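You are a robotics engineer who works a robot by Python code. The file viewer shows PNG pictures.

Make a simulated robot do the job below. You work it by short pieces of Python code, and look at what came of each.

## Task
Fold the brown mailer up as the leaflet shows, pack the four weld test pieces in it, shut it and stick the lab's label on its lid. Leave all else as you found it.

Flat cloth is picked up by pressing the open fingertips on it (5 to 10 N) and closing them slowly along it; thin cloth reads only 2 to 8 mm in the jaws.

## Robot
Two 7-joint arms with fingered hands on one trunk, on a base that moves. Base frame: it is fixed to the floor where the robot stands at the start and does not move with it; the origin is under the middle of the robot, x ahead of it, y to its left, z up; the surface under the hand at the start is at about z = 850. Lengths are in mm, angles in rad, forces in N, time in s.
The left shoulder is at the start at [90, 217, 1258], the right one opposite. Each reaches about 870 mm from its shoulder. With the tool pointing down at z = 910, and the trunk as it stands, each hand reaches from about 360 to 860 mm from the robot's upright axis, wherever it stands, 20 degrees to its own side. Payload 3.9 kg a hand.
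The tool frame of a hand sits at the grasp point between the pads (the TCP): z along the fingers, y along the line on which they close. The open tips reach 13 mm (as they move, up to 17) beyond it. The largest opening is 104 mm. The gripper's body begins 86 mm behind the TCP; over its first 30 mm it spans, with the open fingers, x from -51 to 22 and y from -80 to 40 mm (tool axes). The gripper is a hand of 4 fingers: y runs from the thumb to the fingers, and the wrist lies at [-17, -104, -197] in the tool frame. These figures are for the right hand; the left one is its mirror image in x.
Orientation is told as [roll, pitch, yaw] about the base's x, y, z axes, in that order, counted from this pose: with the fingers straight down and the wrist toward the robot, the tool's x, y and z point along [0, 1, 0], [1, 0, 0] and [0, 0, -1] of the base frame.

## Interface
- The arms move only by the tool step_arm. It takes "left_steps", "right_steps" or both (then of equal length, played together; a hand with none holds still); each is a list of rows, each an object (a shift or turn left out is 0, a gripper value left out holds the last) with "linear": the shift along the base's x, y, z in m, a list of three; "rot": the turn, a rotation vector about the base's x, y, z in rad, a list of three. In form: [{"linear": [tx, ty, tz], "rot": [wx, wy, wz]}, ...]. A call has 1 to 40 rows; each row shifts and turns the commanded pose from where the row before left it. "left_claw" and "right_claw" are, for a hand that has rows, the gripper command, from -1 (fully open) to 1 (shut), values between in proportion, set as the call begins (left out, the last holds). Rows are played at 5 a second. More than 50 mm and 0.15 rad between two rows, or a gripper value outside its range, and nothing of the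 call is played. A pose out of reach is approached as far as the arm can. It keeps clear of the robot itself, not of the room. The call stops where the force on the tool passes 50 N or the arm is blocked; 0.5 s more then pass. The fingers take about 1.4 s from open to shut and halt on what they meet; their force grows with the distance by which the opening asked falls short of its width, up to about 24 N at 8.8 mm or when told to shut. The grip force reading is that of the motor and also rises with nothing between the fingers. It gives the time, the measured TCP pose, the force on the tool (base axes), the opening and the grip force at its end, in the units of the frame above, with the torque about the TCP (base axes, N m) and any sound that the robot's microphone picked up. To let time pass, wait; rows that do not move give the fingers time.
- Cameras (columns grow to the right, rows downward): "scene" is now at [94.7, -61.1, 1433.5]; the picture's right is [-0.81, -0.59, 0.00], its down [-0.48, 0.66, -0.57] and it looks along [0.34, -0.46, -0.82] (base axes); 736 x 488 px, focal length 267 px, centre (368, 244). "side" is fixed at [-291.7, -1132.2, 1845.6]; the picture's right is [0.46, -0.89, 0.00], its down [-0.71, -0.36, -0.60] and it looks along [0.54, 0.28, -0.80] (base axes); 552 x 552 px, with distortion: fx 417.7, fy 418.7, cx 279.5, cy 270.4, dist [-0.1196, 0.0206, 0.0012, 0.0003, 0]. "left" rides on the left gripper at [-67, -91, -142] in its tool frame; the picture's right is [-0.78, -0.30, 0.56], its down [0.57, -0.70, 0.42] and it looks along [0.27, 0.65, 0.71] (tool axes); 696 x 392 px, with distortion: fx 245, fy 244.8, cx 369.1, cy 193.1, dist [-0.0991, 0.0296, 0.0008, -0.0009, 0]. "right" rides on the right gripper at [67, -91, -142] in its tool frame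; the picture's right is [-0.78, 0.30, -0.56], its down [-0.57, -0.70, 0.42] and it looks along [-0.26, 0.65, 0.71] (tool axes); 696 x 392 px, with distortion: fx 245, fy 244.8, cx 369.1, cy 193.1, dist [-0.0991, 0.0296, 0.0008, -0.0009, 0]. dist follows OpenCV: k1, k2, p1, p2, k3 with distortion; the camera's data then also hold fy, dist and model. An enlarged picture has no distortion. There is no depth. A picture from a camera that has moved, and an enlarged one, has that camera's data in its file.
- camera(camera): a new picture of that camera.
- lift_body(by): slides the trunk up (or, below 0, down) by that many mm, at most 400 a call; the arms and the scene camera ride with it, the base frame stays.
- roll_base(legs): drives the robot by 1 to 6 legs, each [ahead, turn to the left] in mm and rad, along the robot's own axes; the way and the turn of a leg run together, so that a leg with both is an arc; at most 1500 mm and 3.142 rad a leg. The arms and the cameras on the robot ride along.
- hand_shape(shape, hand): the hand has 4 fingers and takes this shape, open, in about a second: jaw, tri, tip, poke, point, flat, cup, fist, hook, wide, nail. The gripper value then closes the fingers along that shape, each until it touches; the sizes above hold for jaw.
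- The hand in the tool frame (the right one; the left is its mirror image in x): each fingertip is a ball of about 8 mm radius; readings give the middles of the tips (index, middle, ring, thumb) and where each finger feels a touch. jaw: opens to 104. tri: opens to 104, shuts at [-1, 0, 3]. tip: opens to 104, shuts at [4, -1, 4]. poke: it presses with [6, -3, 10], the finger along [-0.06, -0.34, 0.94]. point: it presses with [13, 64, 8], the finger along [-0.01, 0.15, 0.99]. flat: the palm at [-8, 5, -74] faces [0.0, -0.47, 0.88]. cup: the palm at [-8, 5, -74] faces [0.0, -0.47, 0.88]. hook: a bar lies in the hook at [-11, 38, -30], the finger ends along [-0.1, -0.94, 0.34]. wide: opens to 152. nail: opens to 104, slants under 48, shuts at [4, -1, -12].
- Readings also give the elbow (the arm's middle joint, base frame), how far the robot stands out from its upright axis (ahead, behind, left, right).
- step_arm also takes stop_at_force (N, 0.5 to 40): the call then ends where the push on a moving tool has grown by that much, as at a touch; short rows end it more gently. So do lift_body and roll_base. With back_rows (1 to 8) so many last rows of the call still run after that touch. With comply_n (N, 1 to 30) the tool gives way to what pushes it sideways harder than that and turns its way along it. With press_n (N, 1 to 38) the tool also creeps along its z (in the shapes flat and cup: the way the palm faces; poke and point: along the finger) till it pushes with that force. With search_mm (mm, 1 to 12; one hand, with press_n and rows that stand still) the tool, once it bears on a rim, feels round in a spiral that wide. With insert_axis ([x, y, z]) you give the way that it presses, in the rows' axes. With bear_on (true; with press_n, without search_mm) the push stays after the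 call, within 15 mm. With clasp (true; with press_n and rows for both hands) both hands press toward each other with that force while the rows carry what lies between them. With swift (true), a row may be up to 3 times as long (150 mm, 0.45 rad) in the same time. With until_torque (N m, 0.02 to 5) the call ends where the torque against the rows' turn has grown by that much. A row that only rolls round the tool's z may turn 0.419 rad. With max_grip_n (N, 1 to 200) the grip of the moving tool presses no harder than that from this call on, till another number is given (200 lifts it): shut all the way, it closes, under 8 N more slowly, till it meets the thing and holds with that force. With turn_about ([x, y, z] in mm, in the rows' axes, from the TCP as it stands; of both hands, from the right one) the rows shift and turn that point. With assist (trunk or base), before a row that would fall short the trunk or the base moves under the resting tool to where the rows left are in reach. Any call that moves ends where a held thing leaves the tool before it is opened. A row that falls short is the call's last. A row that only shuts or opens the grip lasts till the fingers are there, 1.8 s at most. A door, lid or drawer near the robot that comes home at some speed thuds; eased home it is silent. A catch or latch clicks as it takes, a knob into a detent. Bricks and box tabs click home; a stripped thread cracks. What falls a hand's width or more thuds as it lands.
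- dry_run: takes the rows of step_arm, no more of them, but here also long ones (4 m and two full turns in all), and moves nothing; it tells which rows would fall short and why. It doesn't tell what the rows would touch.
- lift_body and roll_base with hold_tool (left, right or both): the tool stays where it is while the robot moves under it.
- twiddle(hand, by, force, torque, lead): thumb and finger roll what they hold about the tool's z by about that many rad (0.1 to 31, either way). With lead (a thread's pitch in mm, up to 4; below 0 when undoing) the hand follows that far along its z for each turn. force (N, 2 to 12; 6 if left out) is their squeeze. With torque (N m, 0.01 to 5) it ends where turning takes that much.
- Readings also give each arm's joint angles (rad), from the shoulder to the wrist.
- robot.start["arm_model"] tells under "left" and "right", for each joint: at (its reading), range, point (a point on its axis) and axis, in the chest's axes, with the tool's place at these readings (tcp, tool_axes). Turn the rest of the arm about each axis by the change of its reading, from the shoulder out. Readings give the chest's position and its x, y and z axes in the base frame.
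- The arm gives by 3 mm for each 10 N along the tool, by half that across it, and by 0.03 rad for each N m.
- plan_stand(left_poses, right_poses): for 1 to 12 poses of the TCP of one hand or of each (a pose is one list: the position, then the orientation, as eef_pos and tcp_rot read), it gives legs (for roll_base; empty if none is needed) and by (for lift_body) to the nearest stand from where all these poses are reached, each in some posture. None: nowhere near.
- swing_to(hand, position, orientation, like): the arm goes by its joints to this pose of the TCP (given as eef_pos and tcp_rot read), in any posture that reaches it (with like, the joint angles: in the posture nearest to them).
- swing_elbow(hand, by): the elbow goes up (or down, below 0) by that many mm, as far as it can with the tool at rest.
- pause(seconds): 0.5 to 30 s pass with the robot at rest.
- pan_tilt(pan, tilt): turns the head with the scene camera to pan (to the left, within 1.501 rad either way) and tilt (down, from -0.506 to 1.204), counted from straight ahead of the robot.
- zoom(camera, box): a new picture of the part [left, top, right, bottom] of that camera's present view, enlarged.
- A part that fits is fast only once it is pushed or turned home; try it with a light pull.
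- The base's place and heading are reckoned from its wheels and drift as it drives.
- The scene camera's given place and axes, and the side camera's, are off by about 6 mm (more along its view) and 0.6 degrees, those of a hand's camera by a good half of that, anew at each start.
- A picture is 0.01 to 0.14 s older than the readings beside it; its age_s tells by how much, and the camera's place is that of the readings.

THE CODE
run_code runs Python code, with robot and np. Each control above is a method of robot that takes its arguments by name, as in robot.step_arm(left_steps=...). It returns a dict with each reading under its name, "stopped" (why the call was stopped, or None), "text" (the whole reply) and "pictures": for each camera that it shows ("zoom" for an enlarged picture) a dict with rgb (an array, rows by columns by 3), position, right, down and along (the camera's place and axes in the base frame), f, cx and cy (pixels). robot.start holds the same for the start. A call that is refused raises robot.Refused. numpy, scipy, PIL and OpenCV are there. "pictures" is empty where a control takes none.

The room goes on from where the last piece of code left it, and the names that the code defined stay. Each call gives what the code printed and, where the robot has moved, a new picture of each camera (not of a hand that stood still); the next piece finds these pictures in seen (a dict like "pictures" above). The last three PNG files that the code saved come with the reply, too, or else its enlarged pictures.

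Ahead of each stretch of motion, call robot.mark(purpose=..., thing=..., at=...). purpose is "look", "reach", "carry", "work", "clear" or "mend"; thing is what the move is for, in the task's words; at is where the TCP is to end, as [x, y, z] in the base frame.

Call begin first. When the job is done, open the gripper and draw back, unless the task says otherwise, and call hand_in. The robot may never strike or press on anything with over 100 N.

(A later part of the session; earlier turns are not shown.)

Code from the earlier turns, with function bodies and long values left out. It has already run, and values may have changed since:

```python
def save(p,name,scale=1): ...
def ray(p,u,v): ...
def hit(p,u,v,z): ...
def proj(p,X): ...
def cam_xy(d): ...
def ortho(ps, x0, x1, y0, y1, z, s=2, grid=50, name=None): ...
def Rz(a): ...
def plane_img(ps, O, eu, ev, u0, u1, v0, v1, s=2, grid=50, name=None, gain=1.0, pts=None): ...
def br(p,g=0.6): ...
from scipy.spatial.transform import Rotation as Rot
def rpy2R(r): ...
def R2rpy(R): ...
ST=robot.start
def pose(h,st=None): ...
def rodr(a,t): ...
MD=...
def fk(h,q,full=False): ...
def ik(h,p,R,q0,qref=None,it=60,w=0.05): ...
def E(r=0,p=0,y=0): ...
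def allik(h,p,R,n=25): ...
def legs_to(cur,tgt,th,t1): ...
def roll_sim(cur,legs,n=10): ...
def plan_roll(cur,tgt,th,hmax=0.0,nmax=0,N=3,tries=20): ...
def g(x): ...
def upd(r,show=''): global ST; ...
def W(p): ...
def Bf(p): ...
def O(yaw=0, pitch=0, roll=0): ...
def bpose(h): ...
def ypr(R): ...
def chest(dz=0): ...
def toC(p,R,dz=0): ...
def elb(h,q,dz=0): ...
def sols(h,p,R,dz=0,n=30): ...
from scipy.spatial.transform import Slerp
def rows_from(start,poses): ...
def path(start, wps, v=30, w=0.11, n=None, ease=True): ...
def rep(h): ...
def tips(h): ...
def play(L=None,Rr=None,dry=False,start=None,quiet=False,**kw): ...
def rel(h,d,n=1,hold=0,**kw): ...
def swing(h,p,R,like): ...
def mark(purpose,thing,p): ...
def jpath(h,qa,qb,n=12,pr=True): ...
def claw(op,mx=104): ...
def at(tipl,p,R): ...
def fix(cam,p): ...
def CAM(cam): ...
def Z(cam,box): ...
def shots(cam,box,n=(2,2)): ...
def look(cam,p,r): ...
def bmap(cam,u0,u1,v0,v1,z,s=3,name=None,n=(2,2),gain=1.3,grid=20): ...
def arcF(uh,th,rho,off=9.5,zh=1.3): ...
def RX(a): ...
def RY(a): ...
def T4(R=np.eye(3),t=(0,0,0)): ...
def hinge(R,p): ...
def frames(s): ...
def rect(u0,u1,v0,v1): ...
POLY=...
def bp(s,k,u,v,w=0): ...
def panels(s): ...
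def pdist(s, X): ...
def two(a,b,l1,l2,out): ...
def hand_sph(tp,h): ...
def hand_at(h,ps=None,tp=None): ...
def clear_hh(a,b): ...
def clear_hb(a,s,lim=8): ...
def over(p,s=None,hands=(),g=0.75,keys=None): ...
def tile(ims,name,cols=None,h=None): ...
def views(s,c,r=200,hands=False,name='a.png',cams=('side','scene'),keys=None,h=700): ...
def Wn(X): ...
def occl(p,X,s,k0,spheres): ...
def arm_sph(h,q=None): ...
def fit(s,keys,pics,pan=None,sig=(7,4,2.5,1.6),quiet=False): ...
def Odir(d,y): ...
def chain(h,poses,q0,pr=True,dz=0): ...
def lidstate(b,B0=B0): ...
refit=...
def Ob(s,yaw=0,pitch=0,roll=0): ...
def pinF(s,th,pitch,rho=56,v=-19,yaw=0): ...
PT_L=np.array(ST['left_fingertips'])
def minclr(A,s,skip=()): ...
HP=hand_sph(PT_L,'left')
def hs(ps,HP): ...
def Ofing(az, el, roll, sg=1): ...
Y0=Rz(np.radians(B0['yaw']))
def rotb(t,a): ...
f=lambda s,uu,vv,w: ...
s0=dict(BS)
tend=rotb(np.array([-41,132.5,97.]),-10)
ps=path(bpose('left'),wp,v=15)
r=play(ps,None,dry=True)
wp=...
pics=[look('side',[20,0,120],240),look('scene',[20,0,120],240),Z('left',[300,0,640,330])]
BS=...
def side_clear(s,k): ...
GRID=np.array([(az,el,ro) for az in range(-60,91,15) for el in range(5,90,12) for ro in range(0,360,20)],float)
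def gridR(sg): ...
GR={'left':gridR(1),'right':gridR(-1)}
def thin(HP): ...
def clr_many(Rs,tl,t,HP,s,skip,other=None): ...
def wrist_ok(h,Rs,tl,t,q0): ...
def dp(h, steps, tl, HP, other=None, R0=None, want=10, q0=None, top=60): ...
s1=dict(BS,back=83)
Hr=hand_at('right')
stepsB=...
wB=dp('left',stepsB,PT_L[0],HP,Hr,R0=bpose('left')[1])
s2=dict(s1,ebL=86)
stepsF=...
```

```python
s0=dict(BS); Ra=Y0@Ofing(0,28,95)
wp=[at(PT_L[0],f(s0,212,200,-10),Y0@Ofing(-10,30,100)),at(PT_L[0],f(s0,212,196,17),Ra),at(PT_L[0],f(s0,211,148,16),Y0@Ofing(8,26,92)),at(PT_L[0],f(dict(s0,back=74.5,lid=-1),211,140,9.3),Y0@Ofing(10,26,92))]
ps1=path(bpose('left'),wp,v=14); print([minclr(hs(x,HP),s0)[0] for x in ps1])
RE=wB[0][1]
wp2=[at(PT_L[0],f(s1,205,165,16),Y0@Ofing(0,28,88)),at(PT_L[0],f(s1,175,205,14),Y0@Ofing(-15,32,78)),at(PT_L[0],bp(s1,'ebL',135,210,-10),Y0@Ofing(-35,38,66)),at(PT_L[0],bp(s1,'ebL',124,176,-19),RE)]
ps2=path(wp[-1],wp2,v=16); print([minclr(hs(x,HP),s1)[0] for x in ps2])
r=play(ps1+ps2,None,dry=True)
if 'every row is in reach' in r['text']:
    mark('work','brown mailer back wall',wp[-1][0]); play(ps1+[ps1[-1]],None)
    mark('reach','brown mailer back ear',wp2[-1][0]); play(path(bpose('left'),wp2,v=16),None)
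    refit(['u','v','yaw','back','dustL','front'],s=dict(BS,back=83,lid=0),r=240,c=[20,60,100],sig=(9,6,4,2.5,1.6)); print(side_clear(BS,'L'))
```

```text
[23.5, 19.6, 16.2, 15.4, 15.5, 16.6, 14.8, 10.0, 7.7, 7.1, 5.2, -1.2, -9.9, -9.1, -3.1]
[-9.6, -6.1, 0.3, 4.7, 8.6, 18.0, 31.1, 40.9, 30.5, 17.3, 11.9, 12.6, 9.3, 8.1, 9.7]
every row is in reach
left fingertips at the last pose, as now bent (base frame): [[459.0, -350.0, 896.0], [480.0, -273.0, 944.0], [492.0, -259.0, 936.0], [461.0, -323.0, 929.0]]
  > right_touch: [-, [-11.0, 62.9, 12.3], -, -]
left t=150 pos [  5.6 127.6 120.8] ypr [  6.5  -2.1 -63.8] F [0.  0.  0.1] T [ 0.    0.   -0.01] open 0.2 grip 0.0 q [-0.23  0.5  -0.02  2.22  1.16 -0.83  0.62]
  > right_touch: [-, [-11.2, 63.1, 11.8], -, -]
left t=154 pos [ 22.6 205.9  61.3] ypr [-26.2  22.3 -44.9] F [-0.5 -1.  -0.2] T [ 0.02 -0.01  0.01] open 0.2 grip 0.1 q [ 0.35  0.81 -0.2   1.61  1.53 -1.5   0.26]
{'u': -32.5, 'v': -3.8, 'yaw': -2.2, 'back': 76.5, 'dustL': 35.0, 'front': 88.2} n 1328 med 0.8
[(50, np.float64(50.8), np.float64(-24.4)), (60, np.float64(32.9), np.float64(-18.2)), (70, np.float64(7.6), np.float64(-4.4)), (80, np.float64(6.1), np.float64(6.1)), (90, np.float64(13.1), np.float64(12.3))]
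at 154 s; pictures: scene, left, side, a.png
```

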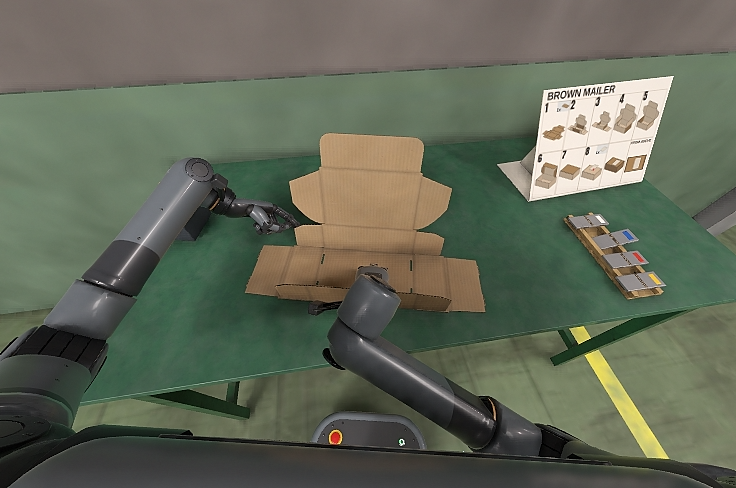

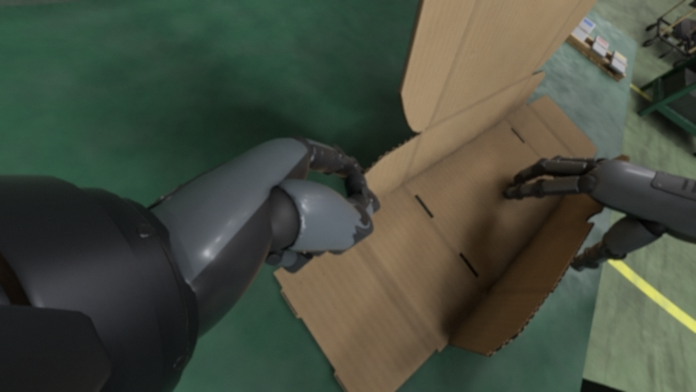

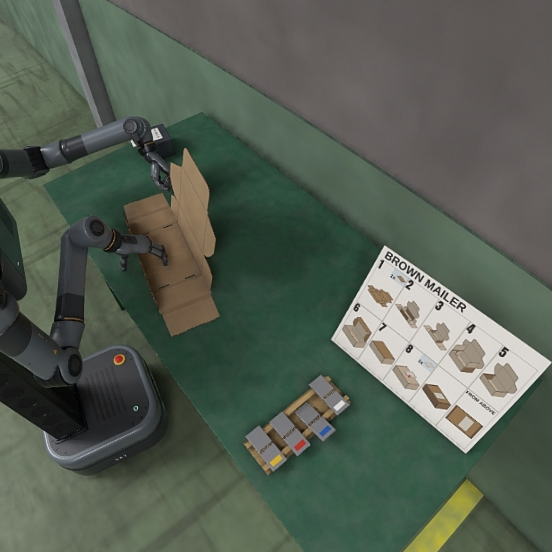

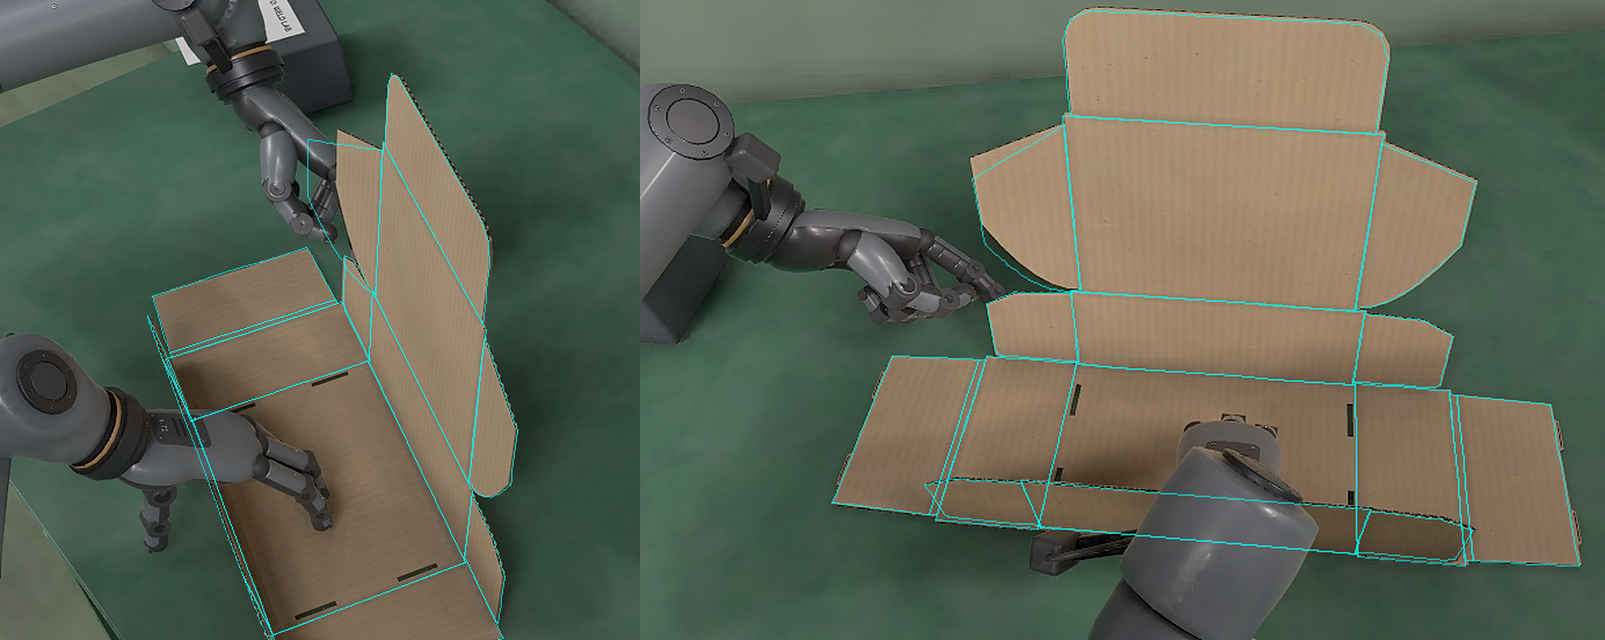

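```python
BS['dustL']=10
sq=[dict(BS,back=b,ebL=e) for b,e in [(80,3),(86,22),(88,47),(88,72),(87,97),(86,120)]]
wp=[at(PT_L[0],bp(s,'ebL',124,172,-9.3),RE) for s in sq]
for s,e in zip(sq,wp): print(clear_hb(hs(e,HP),s,6))
ps=path(bpose('left'),wp,v=11)
r=play(ps,None,dry=True)
if 'every row is in reach' in r['text']:
    mark('work','brown mailer back ear',wp[-1][0]); play(ps+[ps[-1]]*2,None); print(tips('left')[0].round(1))
    refit(['back','ebL'],s=sq[-1],r=200,c=[0,80,70],sig=(12,9,6,4,2.5,1.6))
```

```text
['ebL-idx 4', 'ebL-idxtip -0']
['ebL-idx 6', 'ebL-idxtip -0']
['ebL-idxtip -0']
['ebL-idxtip 0']
['ebL-idx 4', 'ebL-idxtip -0']
['ebL-idx 2', 'ebL-idxtip -0']
every row is in reach
left fingertips at the last pose, as now bent (base frame): [[357.0, -371.0, 902.0], [378.0, -294.0, 950.0], [389.0, -280.0, 942.0], [359.0, -344.0, 935.0]]
  > left_touch: [[-18.4, 68.1, 6.2], -, -, -]
  > right_touch: [-, [-11.5, 63.4, 11.7], -, -]
left t=160 pos [-52.3 128.5  67.5] ypr [-26.   22.2 -44.8] F [0.6 0.3 1.2] T [-0.03 -0.03  0.02] open 96.3 grip 0.0 q [ 0.13  0.81 -0.22  2.02  1.44 -1.4   0.5 ]
[-1.1 92.2 52.3]
{'back': 88.9, 'ebL': 116.4} n 1251 med 0.8
at 160 s; pictures: scene, left, side, a.png
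```

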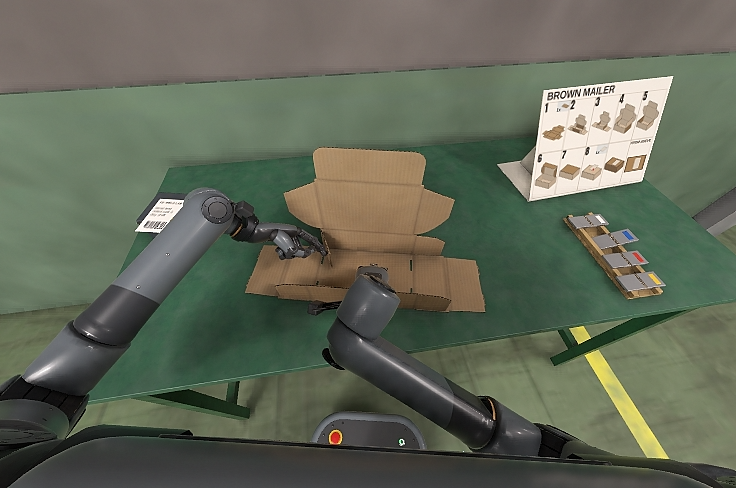

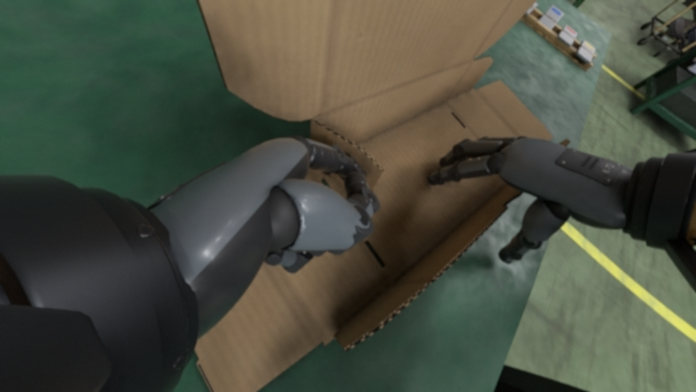

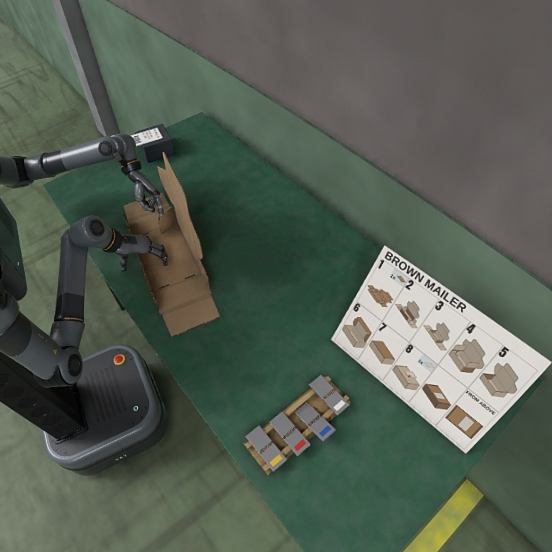

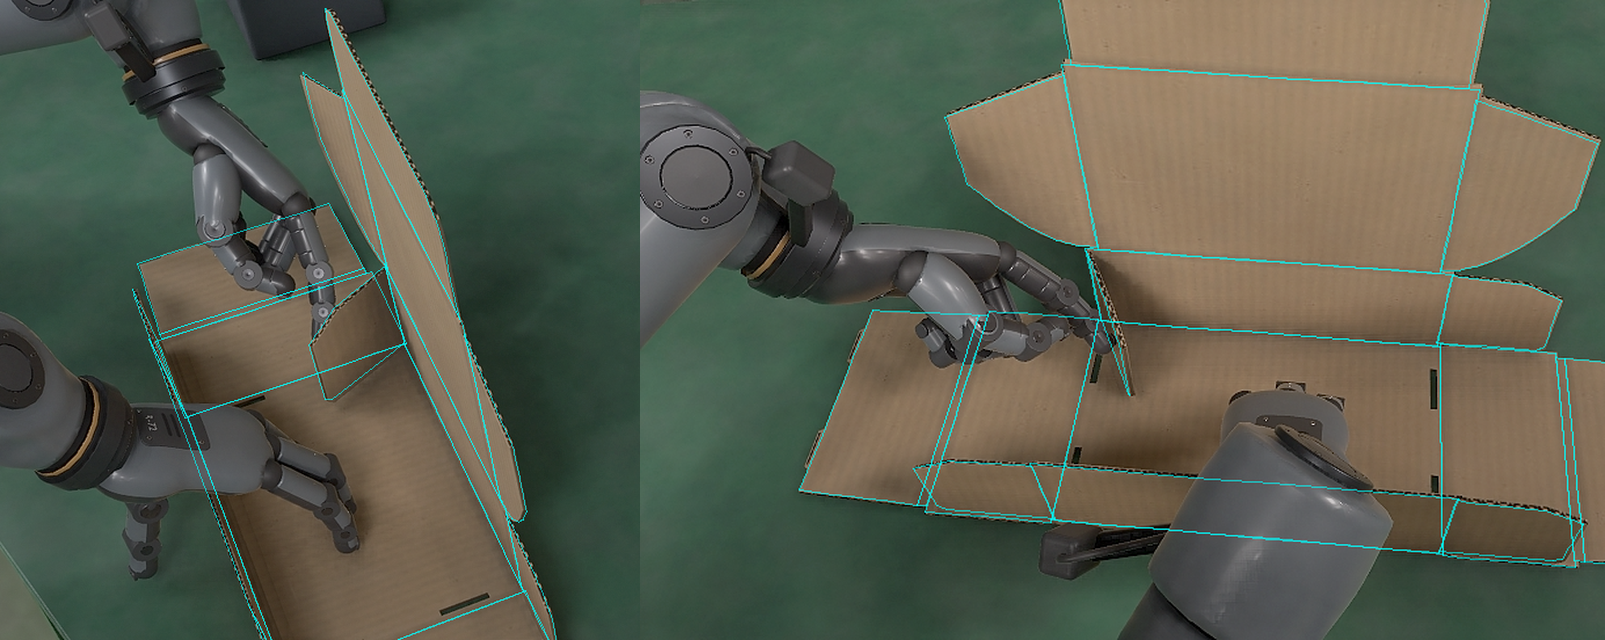

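```python
p,R=bpose('left'); ps=[(p+[1.5,-3,0],R),(p+[3,-5.6,0],R),(p+[3,-5.6,0],R)]
play(ps,None,quiet=True)
BS=fit(dict(BS,ebL=122),['back','ebL'],[look('side',[0,80,70],200),look('scene',[0,80,70],200)],sig=(4,2.5,1.6))
RF=Y0@Ofing(10,70,150)
mid=Slerp([0,1],Rot.from_matrix([RE,RF]))
wp=[at(PT_L[0],bp(dict(BS,ebL=90),'ebL',126,172,-11),RE),at(PT_L[0],[-25,165,80],mid(0.25).as_matrix())]
mark('clear','brown mailer back ear',wp[-1][0])
play(path(bpose('left'),wp,v=15),None)
refit(['back','ebL','front'],s=dict(BS,ebL=88),r=200,c=[0,80,70],sig=(12,9,6,4,2.5,1.6))
```

```text
> left_touch: [[-18.4, 68.8, 5.9], -, -, -]
  > right_touch: [-, [-11.2, 62.9, 12.0], -, -]
{'back': 85.1, 'ebL': 121.5} n 1181 med 0.9
  > right_touch: [-, [-10.6, 62.9, 12.2], -, -]
left t=166 pos [-75.6 205.6  85.4] ypr [-30.4  10.8 -37.5] F [0.2 0.9 0.9] T [ 0.02  0.   -0.02] open 96.0 grip 0.1 q [-0.08  0.9   0.03  2.1   1.55 -1.39  0.16]
{'back': 81.7, 'ebL': 90.5, 'front': 88.4} n 1209 med 0.6
at 166 s; pictures: scene, left, side, a.png
```

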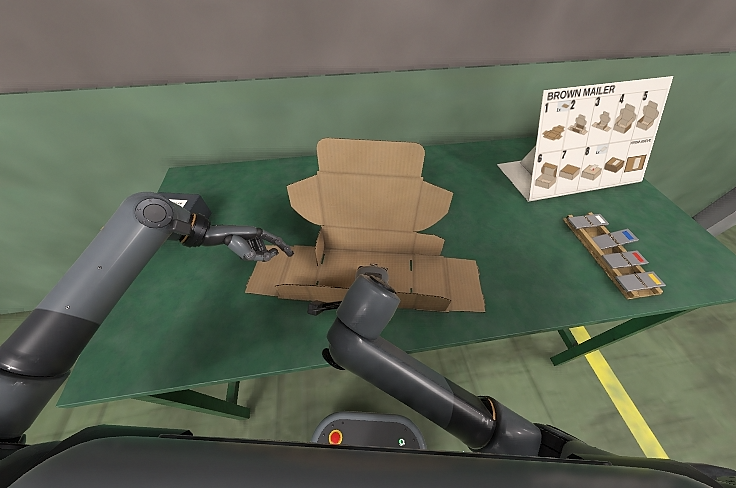

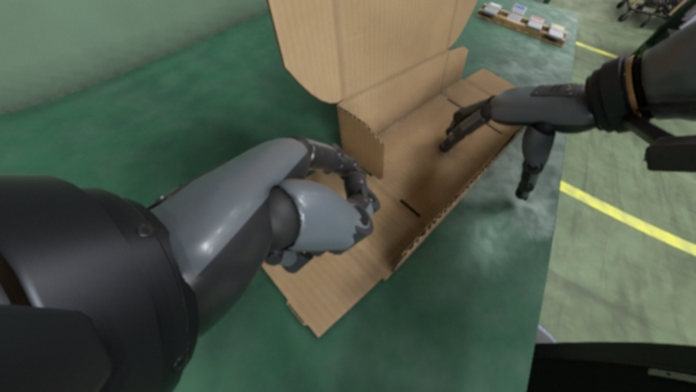

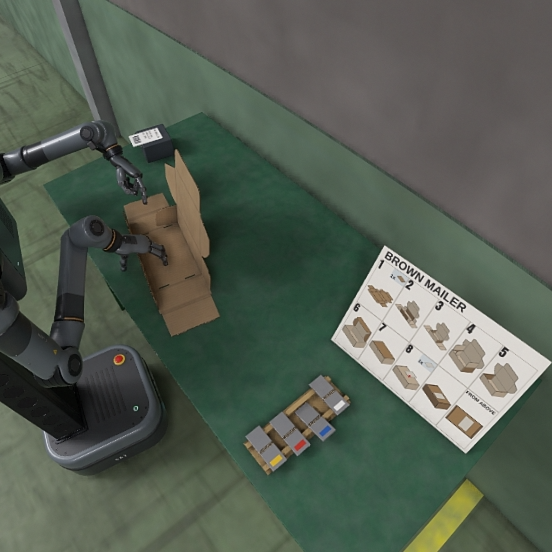

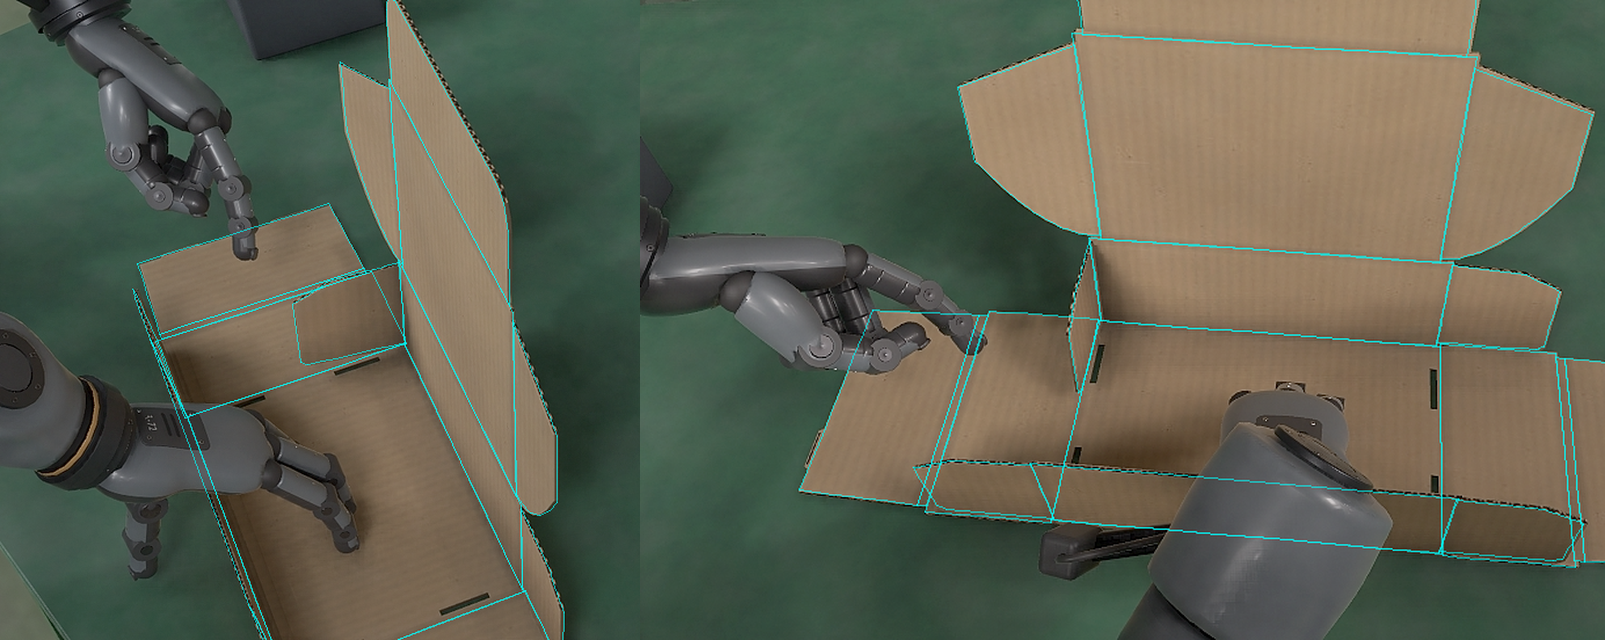

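```python
Hr=hand_at('right')
wp0=[at(PT_L[0],[-75,178,102],mid(0.6).as_matrix()),at(PT_L[0],[-124,176,92],mid(0.92).as_matrix()),at(PT_L[0],bp(BS,'efL',-126,172,-17),RF)]
sq=[dict(BS,front=b,efL=e) for b,e in [(92,3),(95,22),(94,47),(92,72),(90,97),(88,122)]]
wp=[at(PT_L[0],bp(s,'efL',-123,172,-9.3),RF) for s in sq]
ps0=path(bpose('left'),wp0,v=18); print([minclr(hs(x,HP),BS)[0] for x in ps0])
for s,e in zip(sq,wp): print(clear_hb(hs(e,HP),s,8),clear_hh(hs(e,HP),Hr))
ps=path(wp0[-1],wp,v=11)
r=play(ps0+ps,None,dry=True)
if 'every row is in reach' in r['text']:
    mark('reach','brown mailer front ear',wp0[-1][0]); play(ps0,None)
    mark('work','brown mailer front ear',wp[-1][0]); ps=path(bpose('left'),wp,v=11); play(ps+[ps[-1]]*2,None); print(tips('left')[0].round(1))
    refit(['back','ebL','front','efL'],s=sq[-1],r=180,c=[-40,80,50],sig=(9,6,4,2.5,1.6))
```

```text
[51.6, 52.2, 42.2, 32.6, 22.7, 19.3, 18.4, 12.8, 10.4, 7.7]
['efL-idx 1', 'efL-idxtip -0'] (np.float64(145.7), 'idx', 'cam')
['efL-idx 2', 'efL-idxtip 0'] (np.float64(155.2), 'idx', 'cam')
['efL-idx 3', 'efL-idxtip 0'] (np.float64(144.6), 'idxtip', 'idx')
['efL-idx 3', 'efL-idxtip -0'] (np.float64(125.3), 'idxtip', 'idx')
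['efL-idx 3', 'efL-idxtip 0'] (np.float64(102.0), 'idxtip', 'idx')
['efL-idx 3', 'efL-idxtip 0'] (np.float64(79.2), 'idxtip', 'idx')
every row is in reach
left fingertips at the last pose, as now bent (base frame): [[313.0, -337.0, 898.0], [339.0, -253.0, 926.0], [358.0, -248.0, 927.0], [309.0, -298.0, 914.0]]
  > right_touch: [-, [-11.3, 62.4, 12.0], -, -]
left t=171 pos [-147.5  228.4   28.2] ypr [-50.8 -17.1 -10.4] F [-0.8 -0.4  0.6] T [-0.03  0.01  0.02] open 96.0 grip 0.0 q [-0.57  0.67  0.24  2.3   1.54 -1.17 -0.83]
  > left_touch: [[-17.8, 70.4, 5.1], -, -, -]
  > right_touch: [-, [-10.7, 62.8, 12.2], -, -]
left t=174 pos [-84.1 151.7  27.8] ypr [-50.9 -17.2 -10.4] F [0.2 0.9 1. ] T [-0.06 -0.03  0.06] open 0.0 grip 0.1 q [-0.32  0.66 -0.05  2.26  1.3  -1.07 -0.6 ]
[-54.8  97.5  49.9]
{'back': 81.7, 'ebL': 90.7, 'front': 86.9, 'efL': 119.6} n 1010 med 0.6
at 175 s; pictures: scene, left, side, a.png
```

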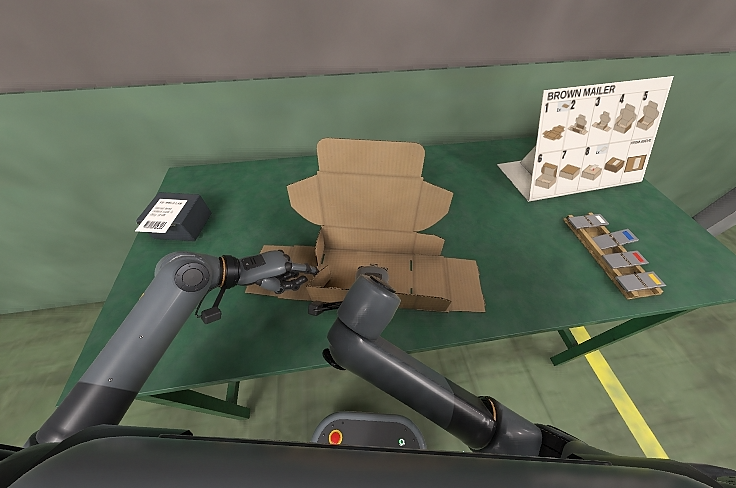

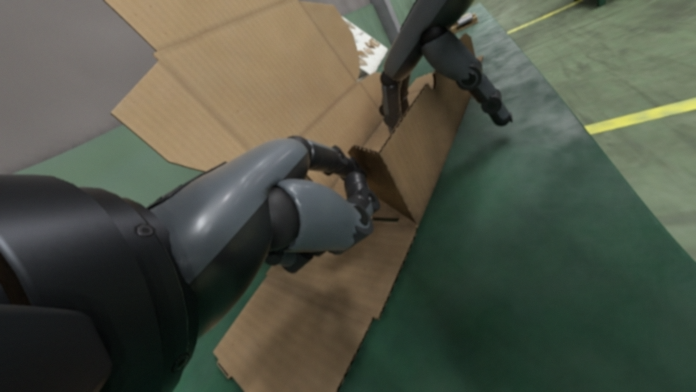

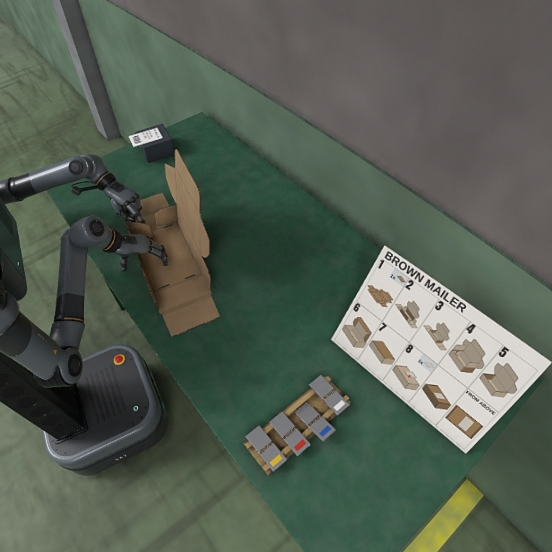

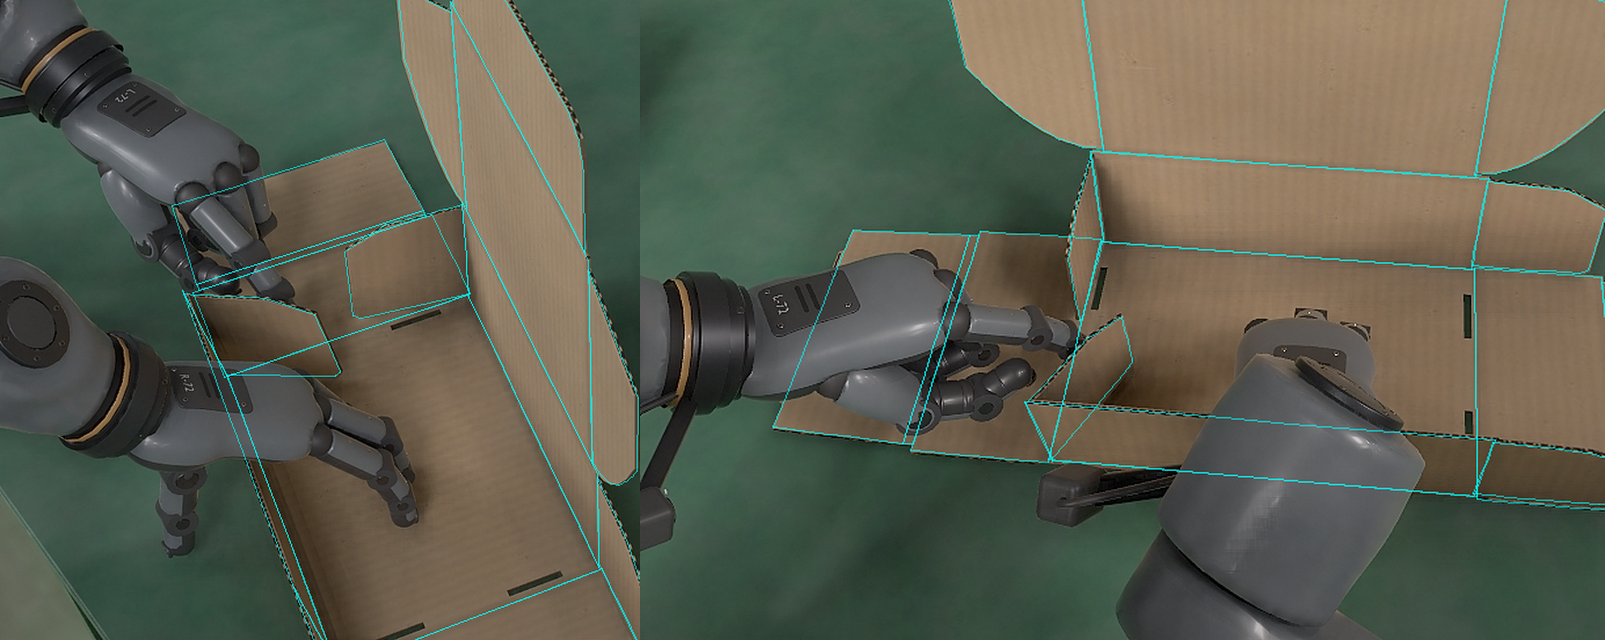

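```python
a=Z('scene',[125,180,225,250]); b=Z('side',[120,112,185,177]); PL=(a,b)
tile([br(a,.65),br(b,.65)],'a.png',2,h=700)
print(a['rgb'].shape,b['rgb'].shape)
```

```text
(488, 736, 3) (552, 552, 3)
at 177 s; pictures: a.png
```

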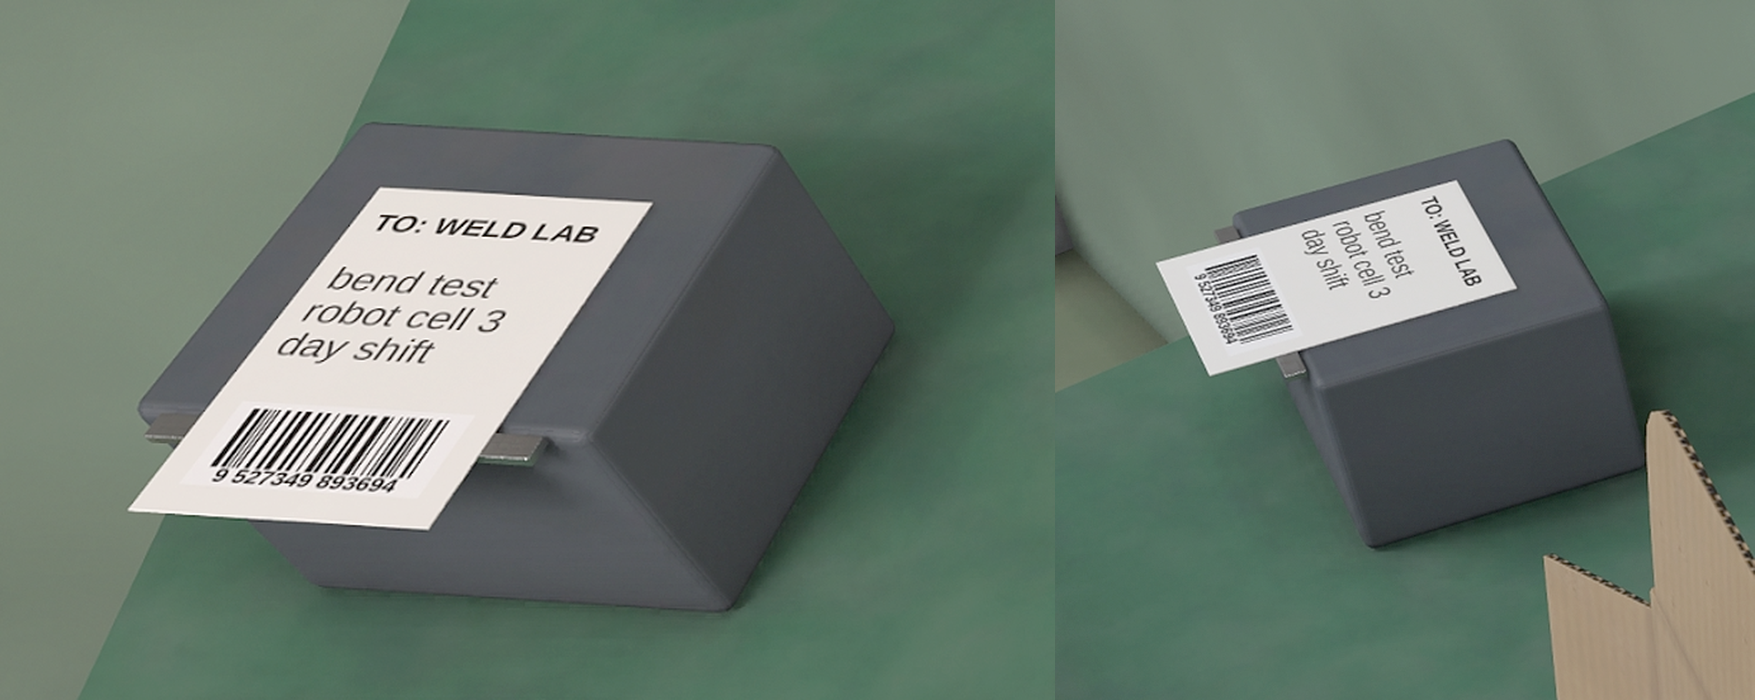

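```python
def tri(obs):
    A=np.zeros((3,3)); b=np.zeros(3); R_=[ray(p,u,v) for p,u,v in obs]
    for o,d in R_: M=np.eye(3)-np.outer(d,d); A+=M; b+=M@o
    X=np.linalg.solve(A,b); return Bf(X),max(np.linalg.norm(np.cross(X-o,d)) for o,d in R_)
ka=488/700; kb=552/700
LAB={}
for nm,pa,pb in [('lab near L',(128,511),(1156,262)),('lab near R',(430,529),(1210,375)),('lab far R',(653,203),(1518,289)),('lab far L',(380,187),(1457,180)),('top near R',(585,440),(1318,385)),('top far R',(779,147),(1611,309)),('top far L',(365,123),(1511,139)),('foot near R',(730,610),(1371,548)),('bar R',(535,462),(1286,377))]:
    X,e=tri([(PL[0],pa[0]*ka,pa[1]*ka),(PL[1],(pb[0]-1055)*kb,pb[1]*kb)]); LAB[nm]=X; print(nm,X.round(1),round(e,1))
NAIL_L=np.array([[-10,30,-11.7],[10.4,-2.8,-44.9],[29.7,-7.5,-53.1],[-0.5,-31.7,-12.8]]); HN=hand_sph(NAIL_L,'left')
BS['efL']=88
def Bo(s,yaw=0,pitch=0,roll=0): return Ob(s,yaw,pitch,roll)
sqS=[];wS=[]
for th,rho,uu,yw,pt in [(7,146,-45,-80,-20),(20,146,-42,-82,-20),(40,146,-36,-85,-20),(60,146,-30,-88,-20),(80,146,-25,-90,-20)]:
    s=dict(BS,sideL=th,inL=8); e=at(NAIL_L[3],bp(s,'inL',uu,120.5+rho,-9.5),Bo(s,yw,pt)); sqS.append(s); wS.append(e); A=hs(e,HN)
    print(th,e[0].round(),clear_hb(A,s,9),clear_hh(A,hand_at('right')))
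chain('left',wS,ST['left_joint angles']);
```

```text
lab near L [ 25.4 573.8  68.6] 1.7
lab near R [ 22.9 494.5  70. ] 1.4
lab far R [137.1 490.5  70.7] 1.8
lab far L [139.5 568.4  70.2] 2.1
top near R [ 55.4 472.2  68.1] 1.0
top far R [164.4 469.   66.6] 2.2
top far L [167.  588.9  67.5] 2.3
foot near R [ 56.3 473.4  -5. ] 1.1
bar R [ 46.4 480.1  69.6] 0.9
7 [-62. 230.  17.] ['inL-th 0', 'inL-thtip 0'] (np.float64(171.4), 'idx', 'idx')
20 [-61. 222.  50.] ['inL-th 2', 'inL-thtip 0'] (np.float64(155.3), 'idx', 'cam')
40 [-57. 197.  94.] ['inL-th 5', 'inL-thtip 0'] (np.float64(129.2), 'idx', 'cam')
60 [-55. 157. 127.] ['inL-th 7', 'inL-thtip 0'] (np.float64(108.9), 'idx', 'cam')
80 [-53. 109. 145.] ['inL-th 8', 'inL-thtip 0'] (np.float64(79.9), 'idx', 'palm')
   [-0.08  0.72  0.08  1.87  1.7  -1.48 -1.26] err 0 0.00 margin 0.53 elbow [-420.  380.  168.] wrist [-68. 396. 166.]
   [-0.05  0.75  0.1   1.92  1.74 -1.51 -1.2 ] err 0 0.00 margin 0.50 elbow [-413.  387.  175.] wrist [-61. 388. 199.]
   [ 0.01  0.78  0.09  2.    1.78 -1.53 -1.09] err 0 0.00 margin 0.47 elbow [-395.  393.  183.] wrist [-49. 363. 243.]
   [ 0.1   0.79  0.03  2.07  1.79 -1.53 -0.99] err 0 0.00 margin 0.45 elbow [-371.  392.  187.] wrist [-37. 323. 276.]
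   [ 0.19  0.77 -0.07  2.11  1.76 -1.48 -0.89] err 0 0.00 margin 0.40 elbow [-347.  385.  187.] wrist [-30. 274. 294.]
at 177 s; pictures: none, as the robot has not moved
```

```python
Rn=Bo(BS,-80,-20)
hov=at(NAIL_L[3],bp(BS,'inL',-45,318,0)*[1,1,0]+[0,0,48],Rn)
pl=path(bpose('left'),[at(PT_L[0],bp(dict(BS,efL=86),'efL',-124,172,-14),RF),hov],v=20)
print([minclr(hs(x,HP),BS)[0] for x in pl])
pR,RR=bpose('right'); e=pinF(BS,BS['front'],2,rho=56,v=-22)
pr=[(pR,RR)]*4+path((pR,RR),[(e[0]+[0,0,6],Ob(BS,0,0))],v=12)
mark('reach','brown mailer left side',hov[0])
play(pl,pr)
r=upd(robot.hand_shape(shape='nail',hand='left'))
refit(['u','v','yaw','back','ebL','front','efL'],r=200,c=[-40,60,50],sig=(7,4,2.5,1.6))
```

```text
[-8.6, -1.6, 15.3, 32.5, 48.8, 52.1, 55.3, 57.8]
left t=180 pos [-58.6 280.2  46.1] ypr [-82. -20.   0.] F [-0.3 -0.2 -0.7] T [-0.02  0.02 -0.02] open 0.0 grip 0.1 q [-0.07  0.83  0.17  1.81  1.82 -1.54 -1.29]
right t=180 pos [-111.6  -24.    55.3] ypr [-2.4  2.2 -0.2] F [ 0.   0.  -0.1] T [ 0.01  0.04 -0.01] open 93.5 grip 0.0 q [ 0.1   0.22 -1.05  2.18 -0.36 -1.76  1.03]
{'u': -32.9, 'v': -3.9, 'yaw': -2.3, 'back': 81.6, 'ebL': 90.6, 'front': 84.8, 'efL': 87.3} n 1286 med 0.7
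at 181 s; pictures: scene, right, left, side, a.png
```

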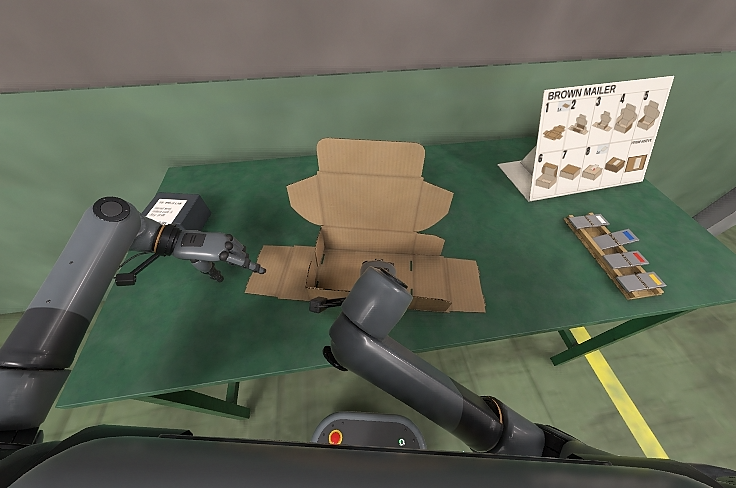

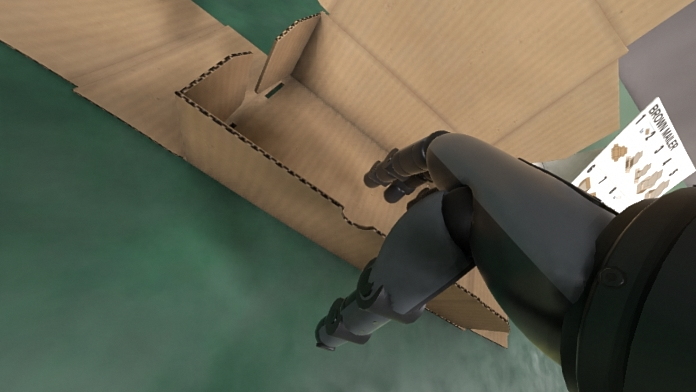

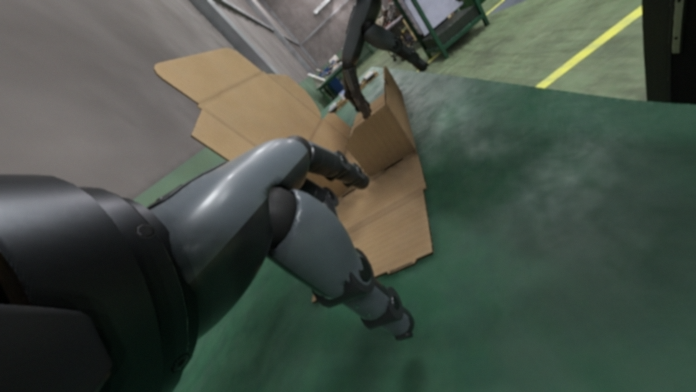

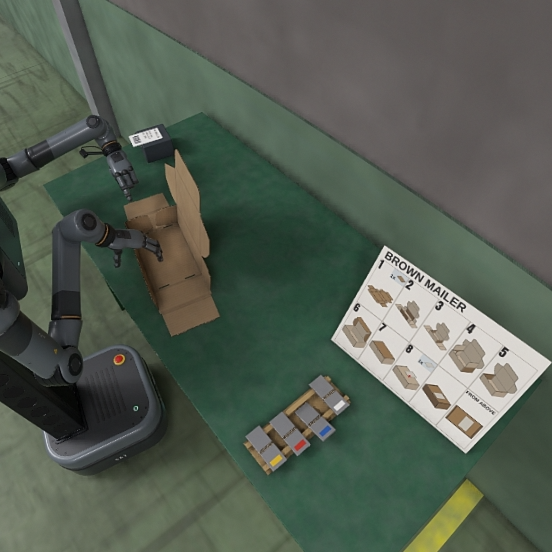

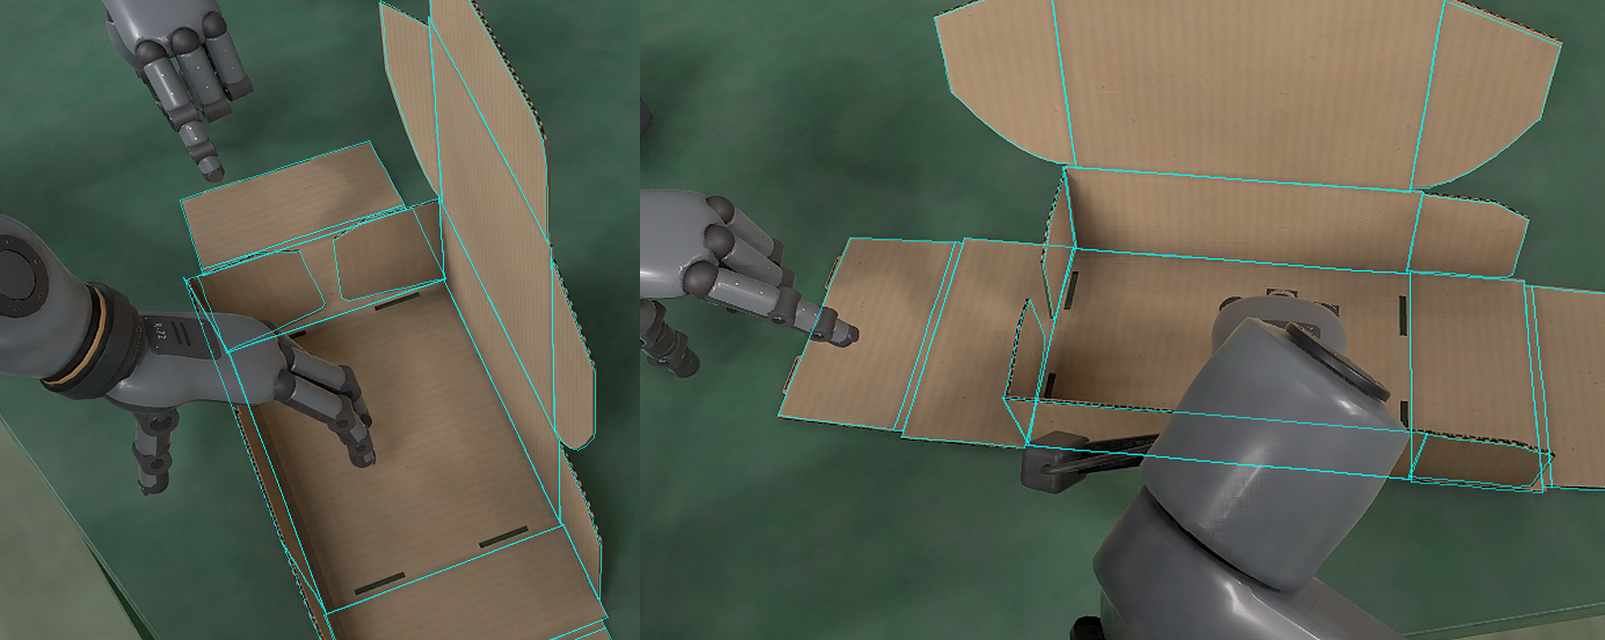

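```python
print(BS)
rep('left');rep('right')
```

```text
{'u': -32.9, 'v': -3.9, 'yaw': -2.3, 'front': 84.8, 'back': 81.6, 'lid': 0, 'dustL': 10, 'tuck': 0, 'dustR': 0, 'ebL': 90.6, 'efL': 87.3}
left t=181 pos [-58.6 280.3  46.1] ypr [-82. -20.   0.] F [-0.5  0.9 -0.1] T [-0.01  0.05 -0.01] open 95.0 grip 0.1 q [-0.07  0.83  0.17  1.81  1.82 -1.54 -1.29]
right t=181 pos [-111.6  -24.    55.2] ypr [-2.4  2.2 -0.2] F [ 0.5 -0.4 -0.4] T [ 0.02 -0.01  0.  ] open 93.5 grip 0.1 q [ 0.1   0.22 -1.05  2.18 -0.36 -1.76  1.03]
at 181 s; pictures: none, as the robot has not moved
```

```python
print(POLY)
print(len(wS), len(sqS))
for x in wS: print(np.round(x[0],1), ypr(x[1]) if len(x)>1 else '')
views(BS,[-20,0,40],330,True)
```

```text
{'base': [(-76.5, -120.5), (-76.5, 120.5), (76.5, 120.5), (76.5, -120.5)], 'front': [(-155, -118.5), (-155, 118.5), (-76.5, 118.5), (-76.5, -118.5)], 'back': [(76.5, -118.5), (76.5, 118.5), (154.5, 118.5), (154.5, -118.5)], 'lid': [(154.5, -110.5), (154.5, 110.5), (304, 110.5), (304, -110.5)], 'tuck': [(304, -105), (356, -105), (370, -99), (376, -85), (376, 85), (370, 99), (356, 105), (304, 105)], 'ebL': [(80, 118), (80, 186), (84, 190.5), (136, 190.5), (149.5, 165.5), (152.5, 118)], 'efL': [(-80, 118), (-80, 186), (-84, 190.5), (-136, 190.5), (-149.5, 165.5), (-152.5, 118)], 'dustL': [(157, 110), (159, 122), (166, 135), (180, 151), (198, 165), (220, 179), (272.5, 179), (297, 110)], 'sideL': [(-78, 120.5), (-78, 200), (78, 200), (78, 120.5)], 'spL': [(-74, 200), (-74, 206), (74, 206), (74, 200)], 'inL': [(-74, 206), (-71, 283), (71, 283), (74, 206)], 'ebR': [(80, -118), (80, -186), (84, -190.5), (136, -190.5), (149.5, -165.5), (152.5, -118)], 'efR': [(-80, -118), (-80, -186), (-84, -190.5), (-136, -190.5), (-149.5, -165.5), (-152.5, -118)], 'dustR':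 [(157, -110), (159, -122), (166, -135), (180, -151), (198, -165), (220, -179), (272.5, -179), (297, -110)], 'sideR': [(-78, -120.5), (-78, -200), (78, -200), (78, -120.5)], 'spR': [(-74, -200), (-74, -206), (74, -206), (74, -200)], 'inR': [(-74, -206), (-71, -283), (71, -283), (74, -206)]}
5 5
[-62.1 230.1  17.4] [-82.2 -20.    0. ]
[-60.6 222.2  49.8] [-84.2 -20.    0. ]
[-57.4 196.6  94. ] [-87.2 -20.    0. ]
[-54.6 157.4 126.9] [-90.2 -20.    0. ]
[-52.7 109.4 144.5] [-92.2 -20.    0. ]
at 183 s; pictures: a.png
```

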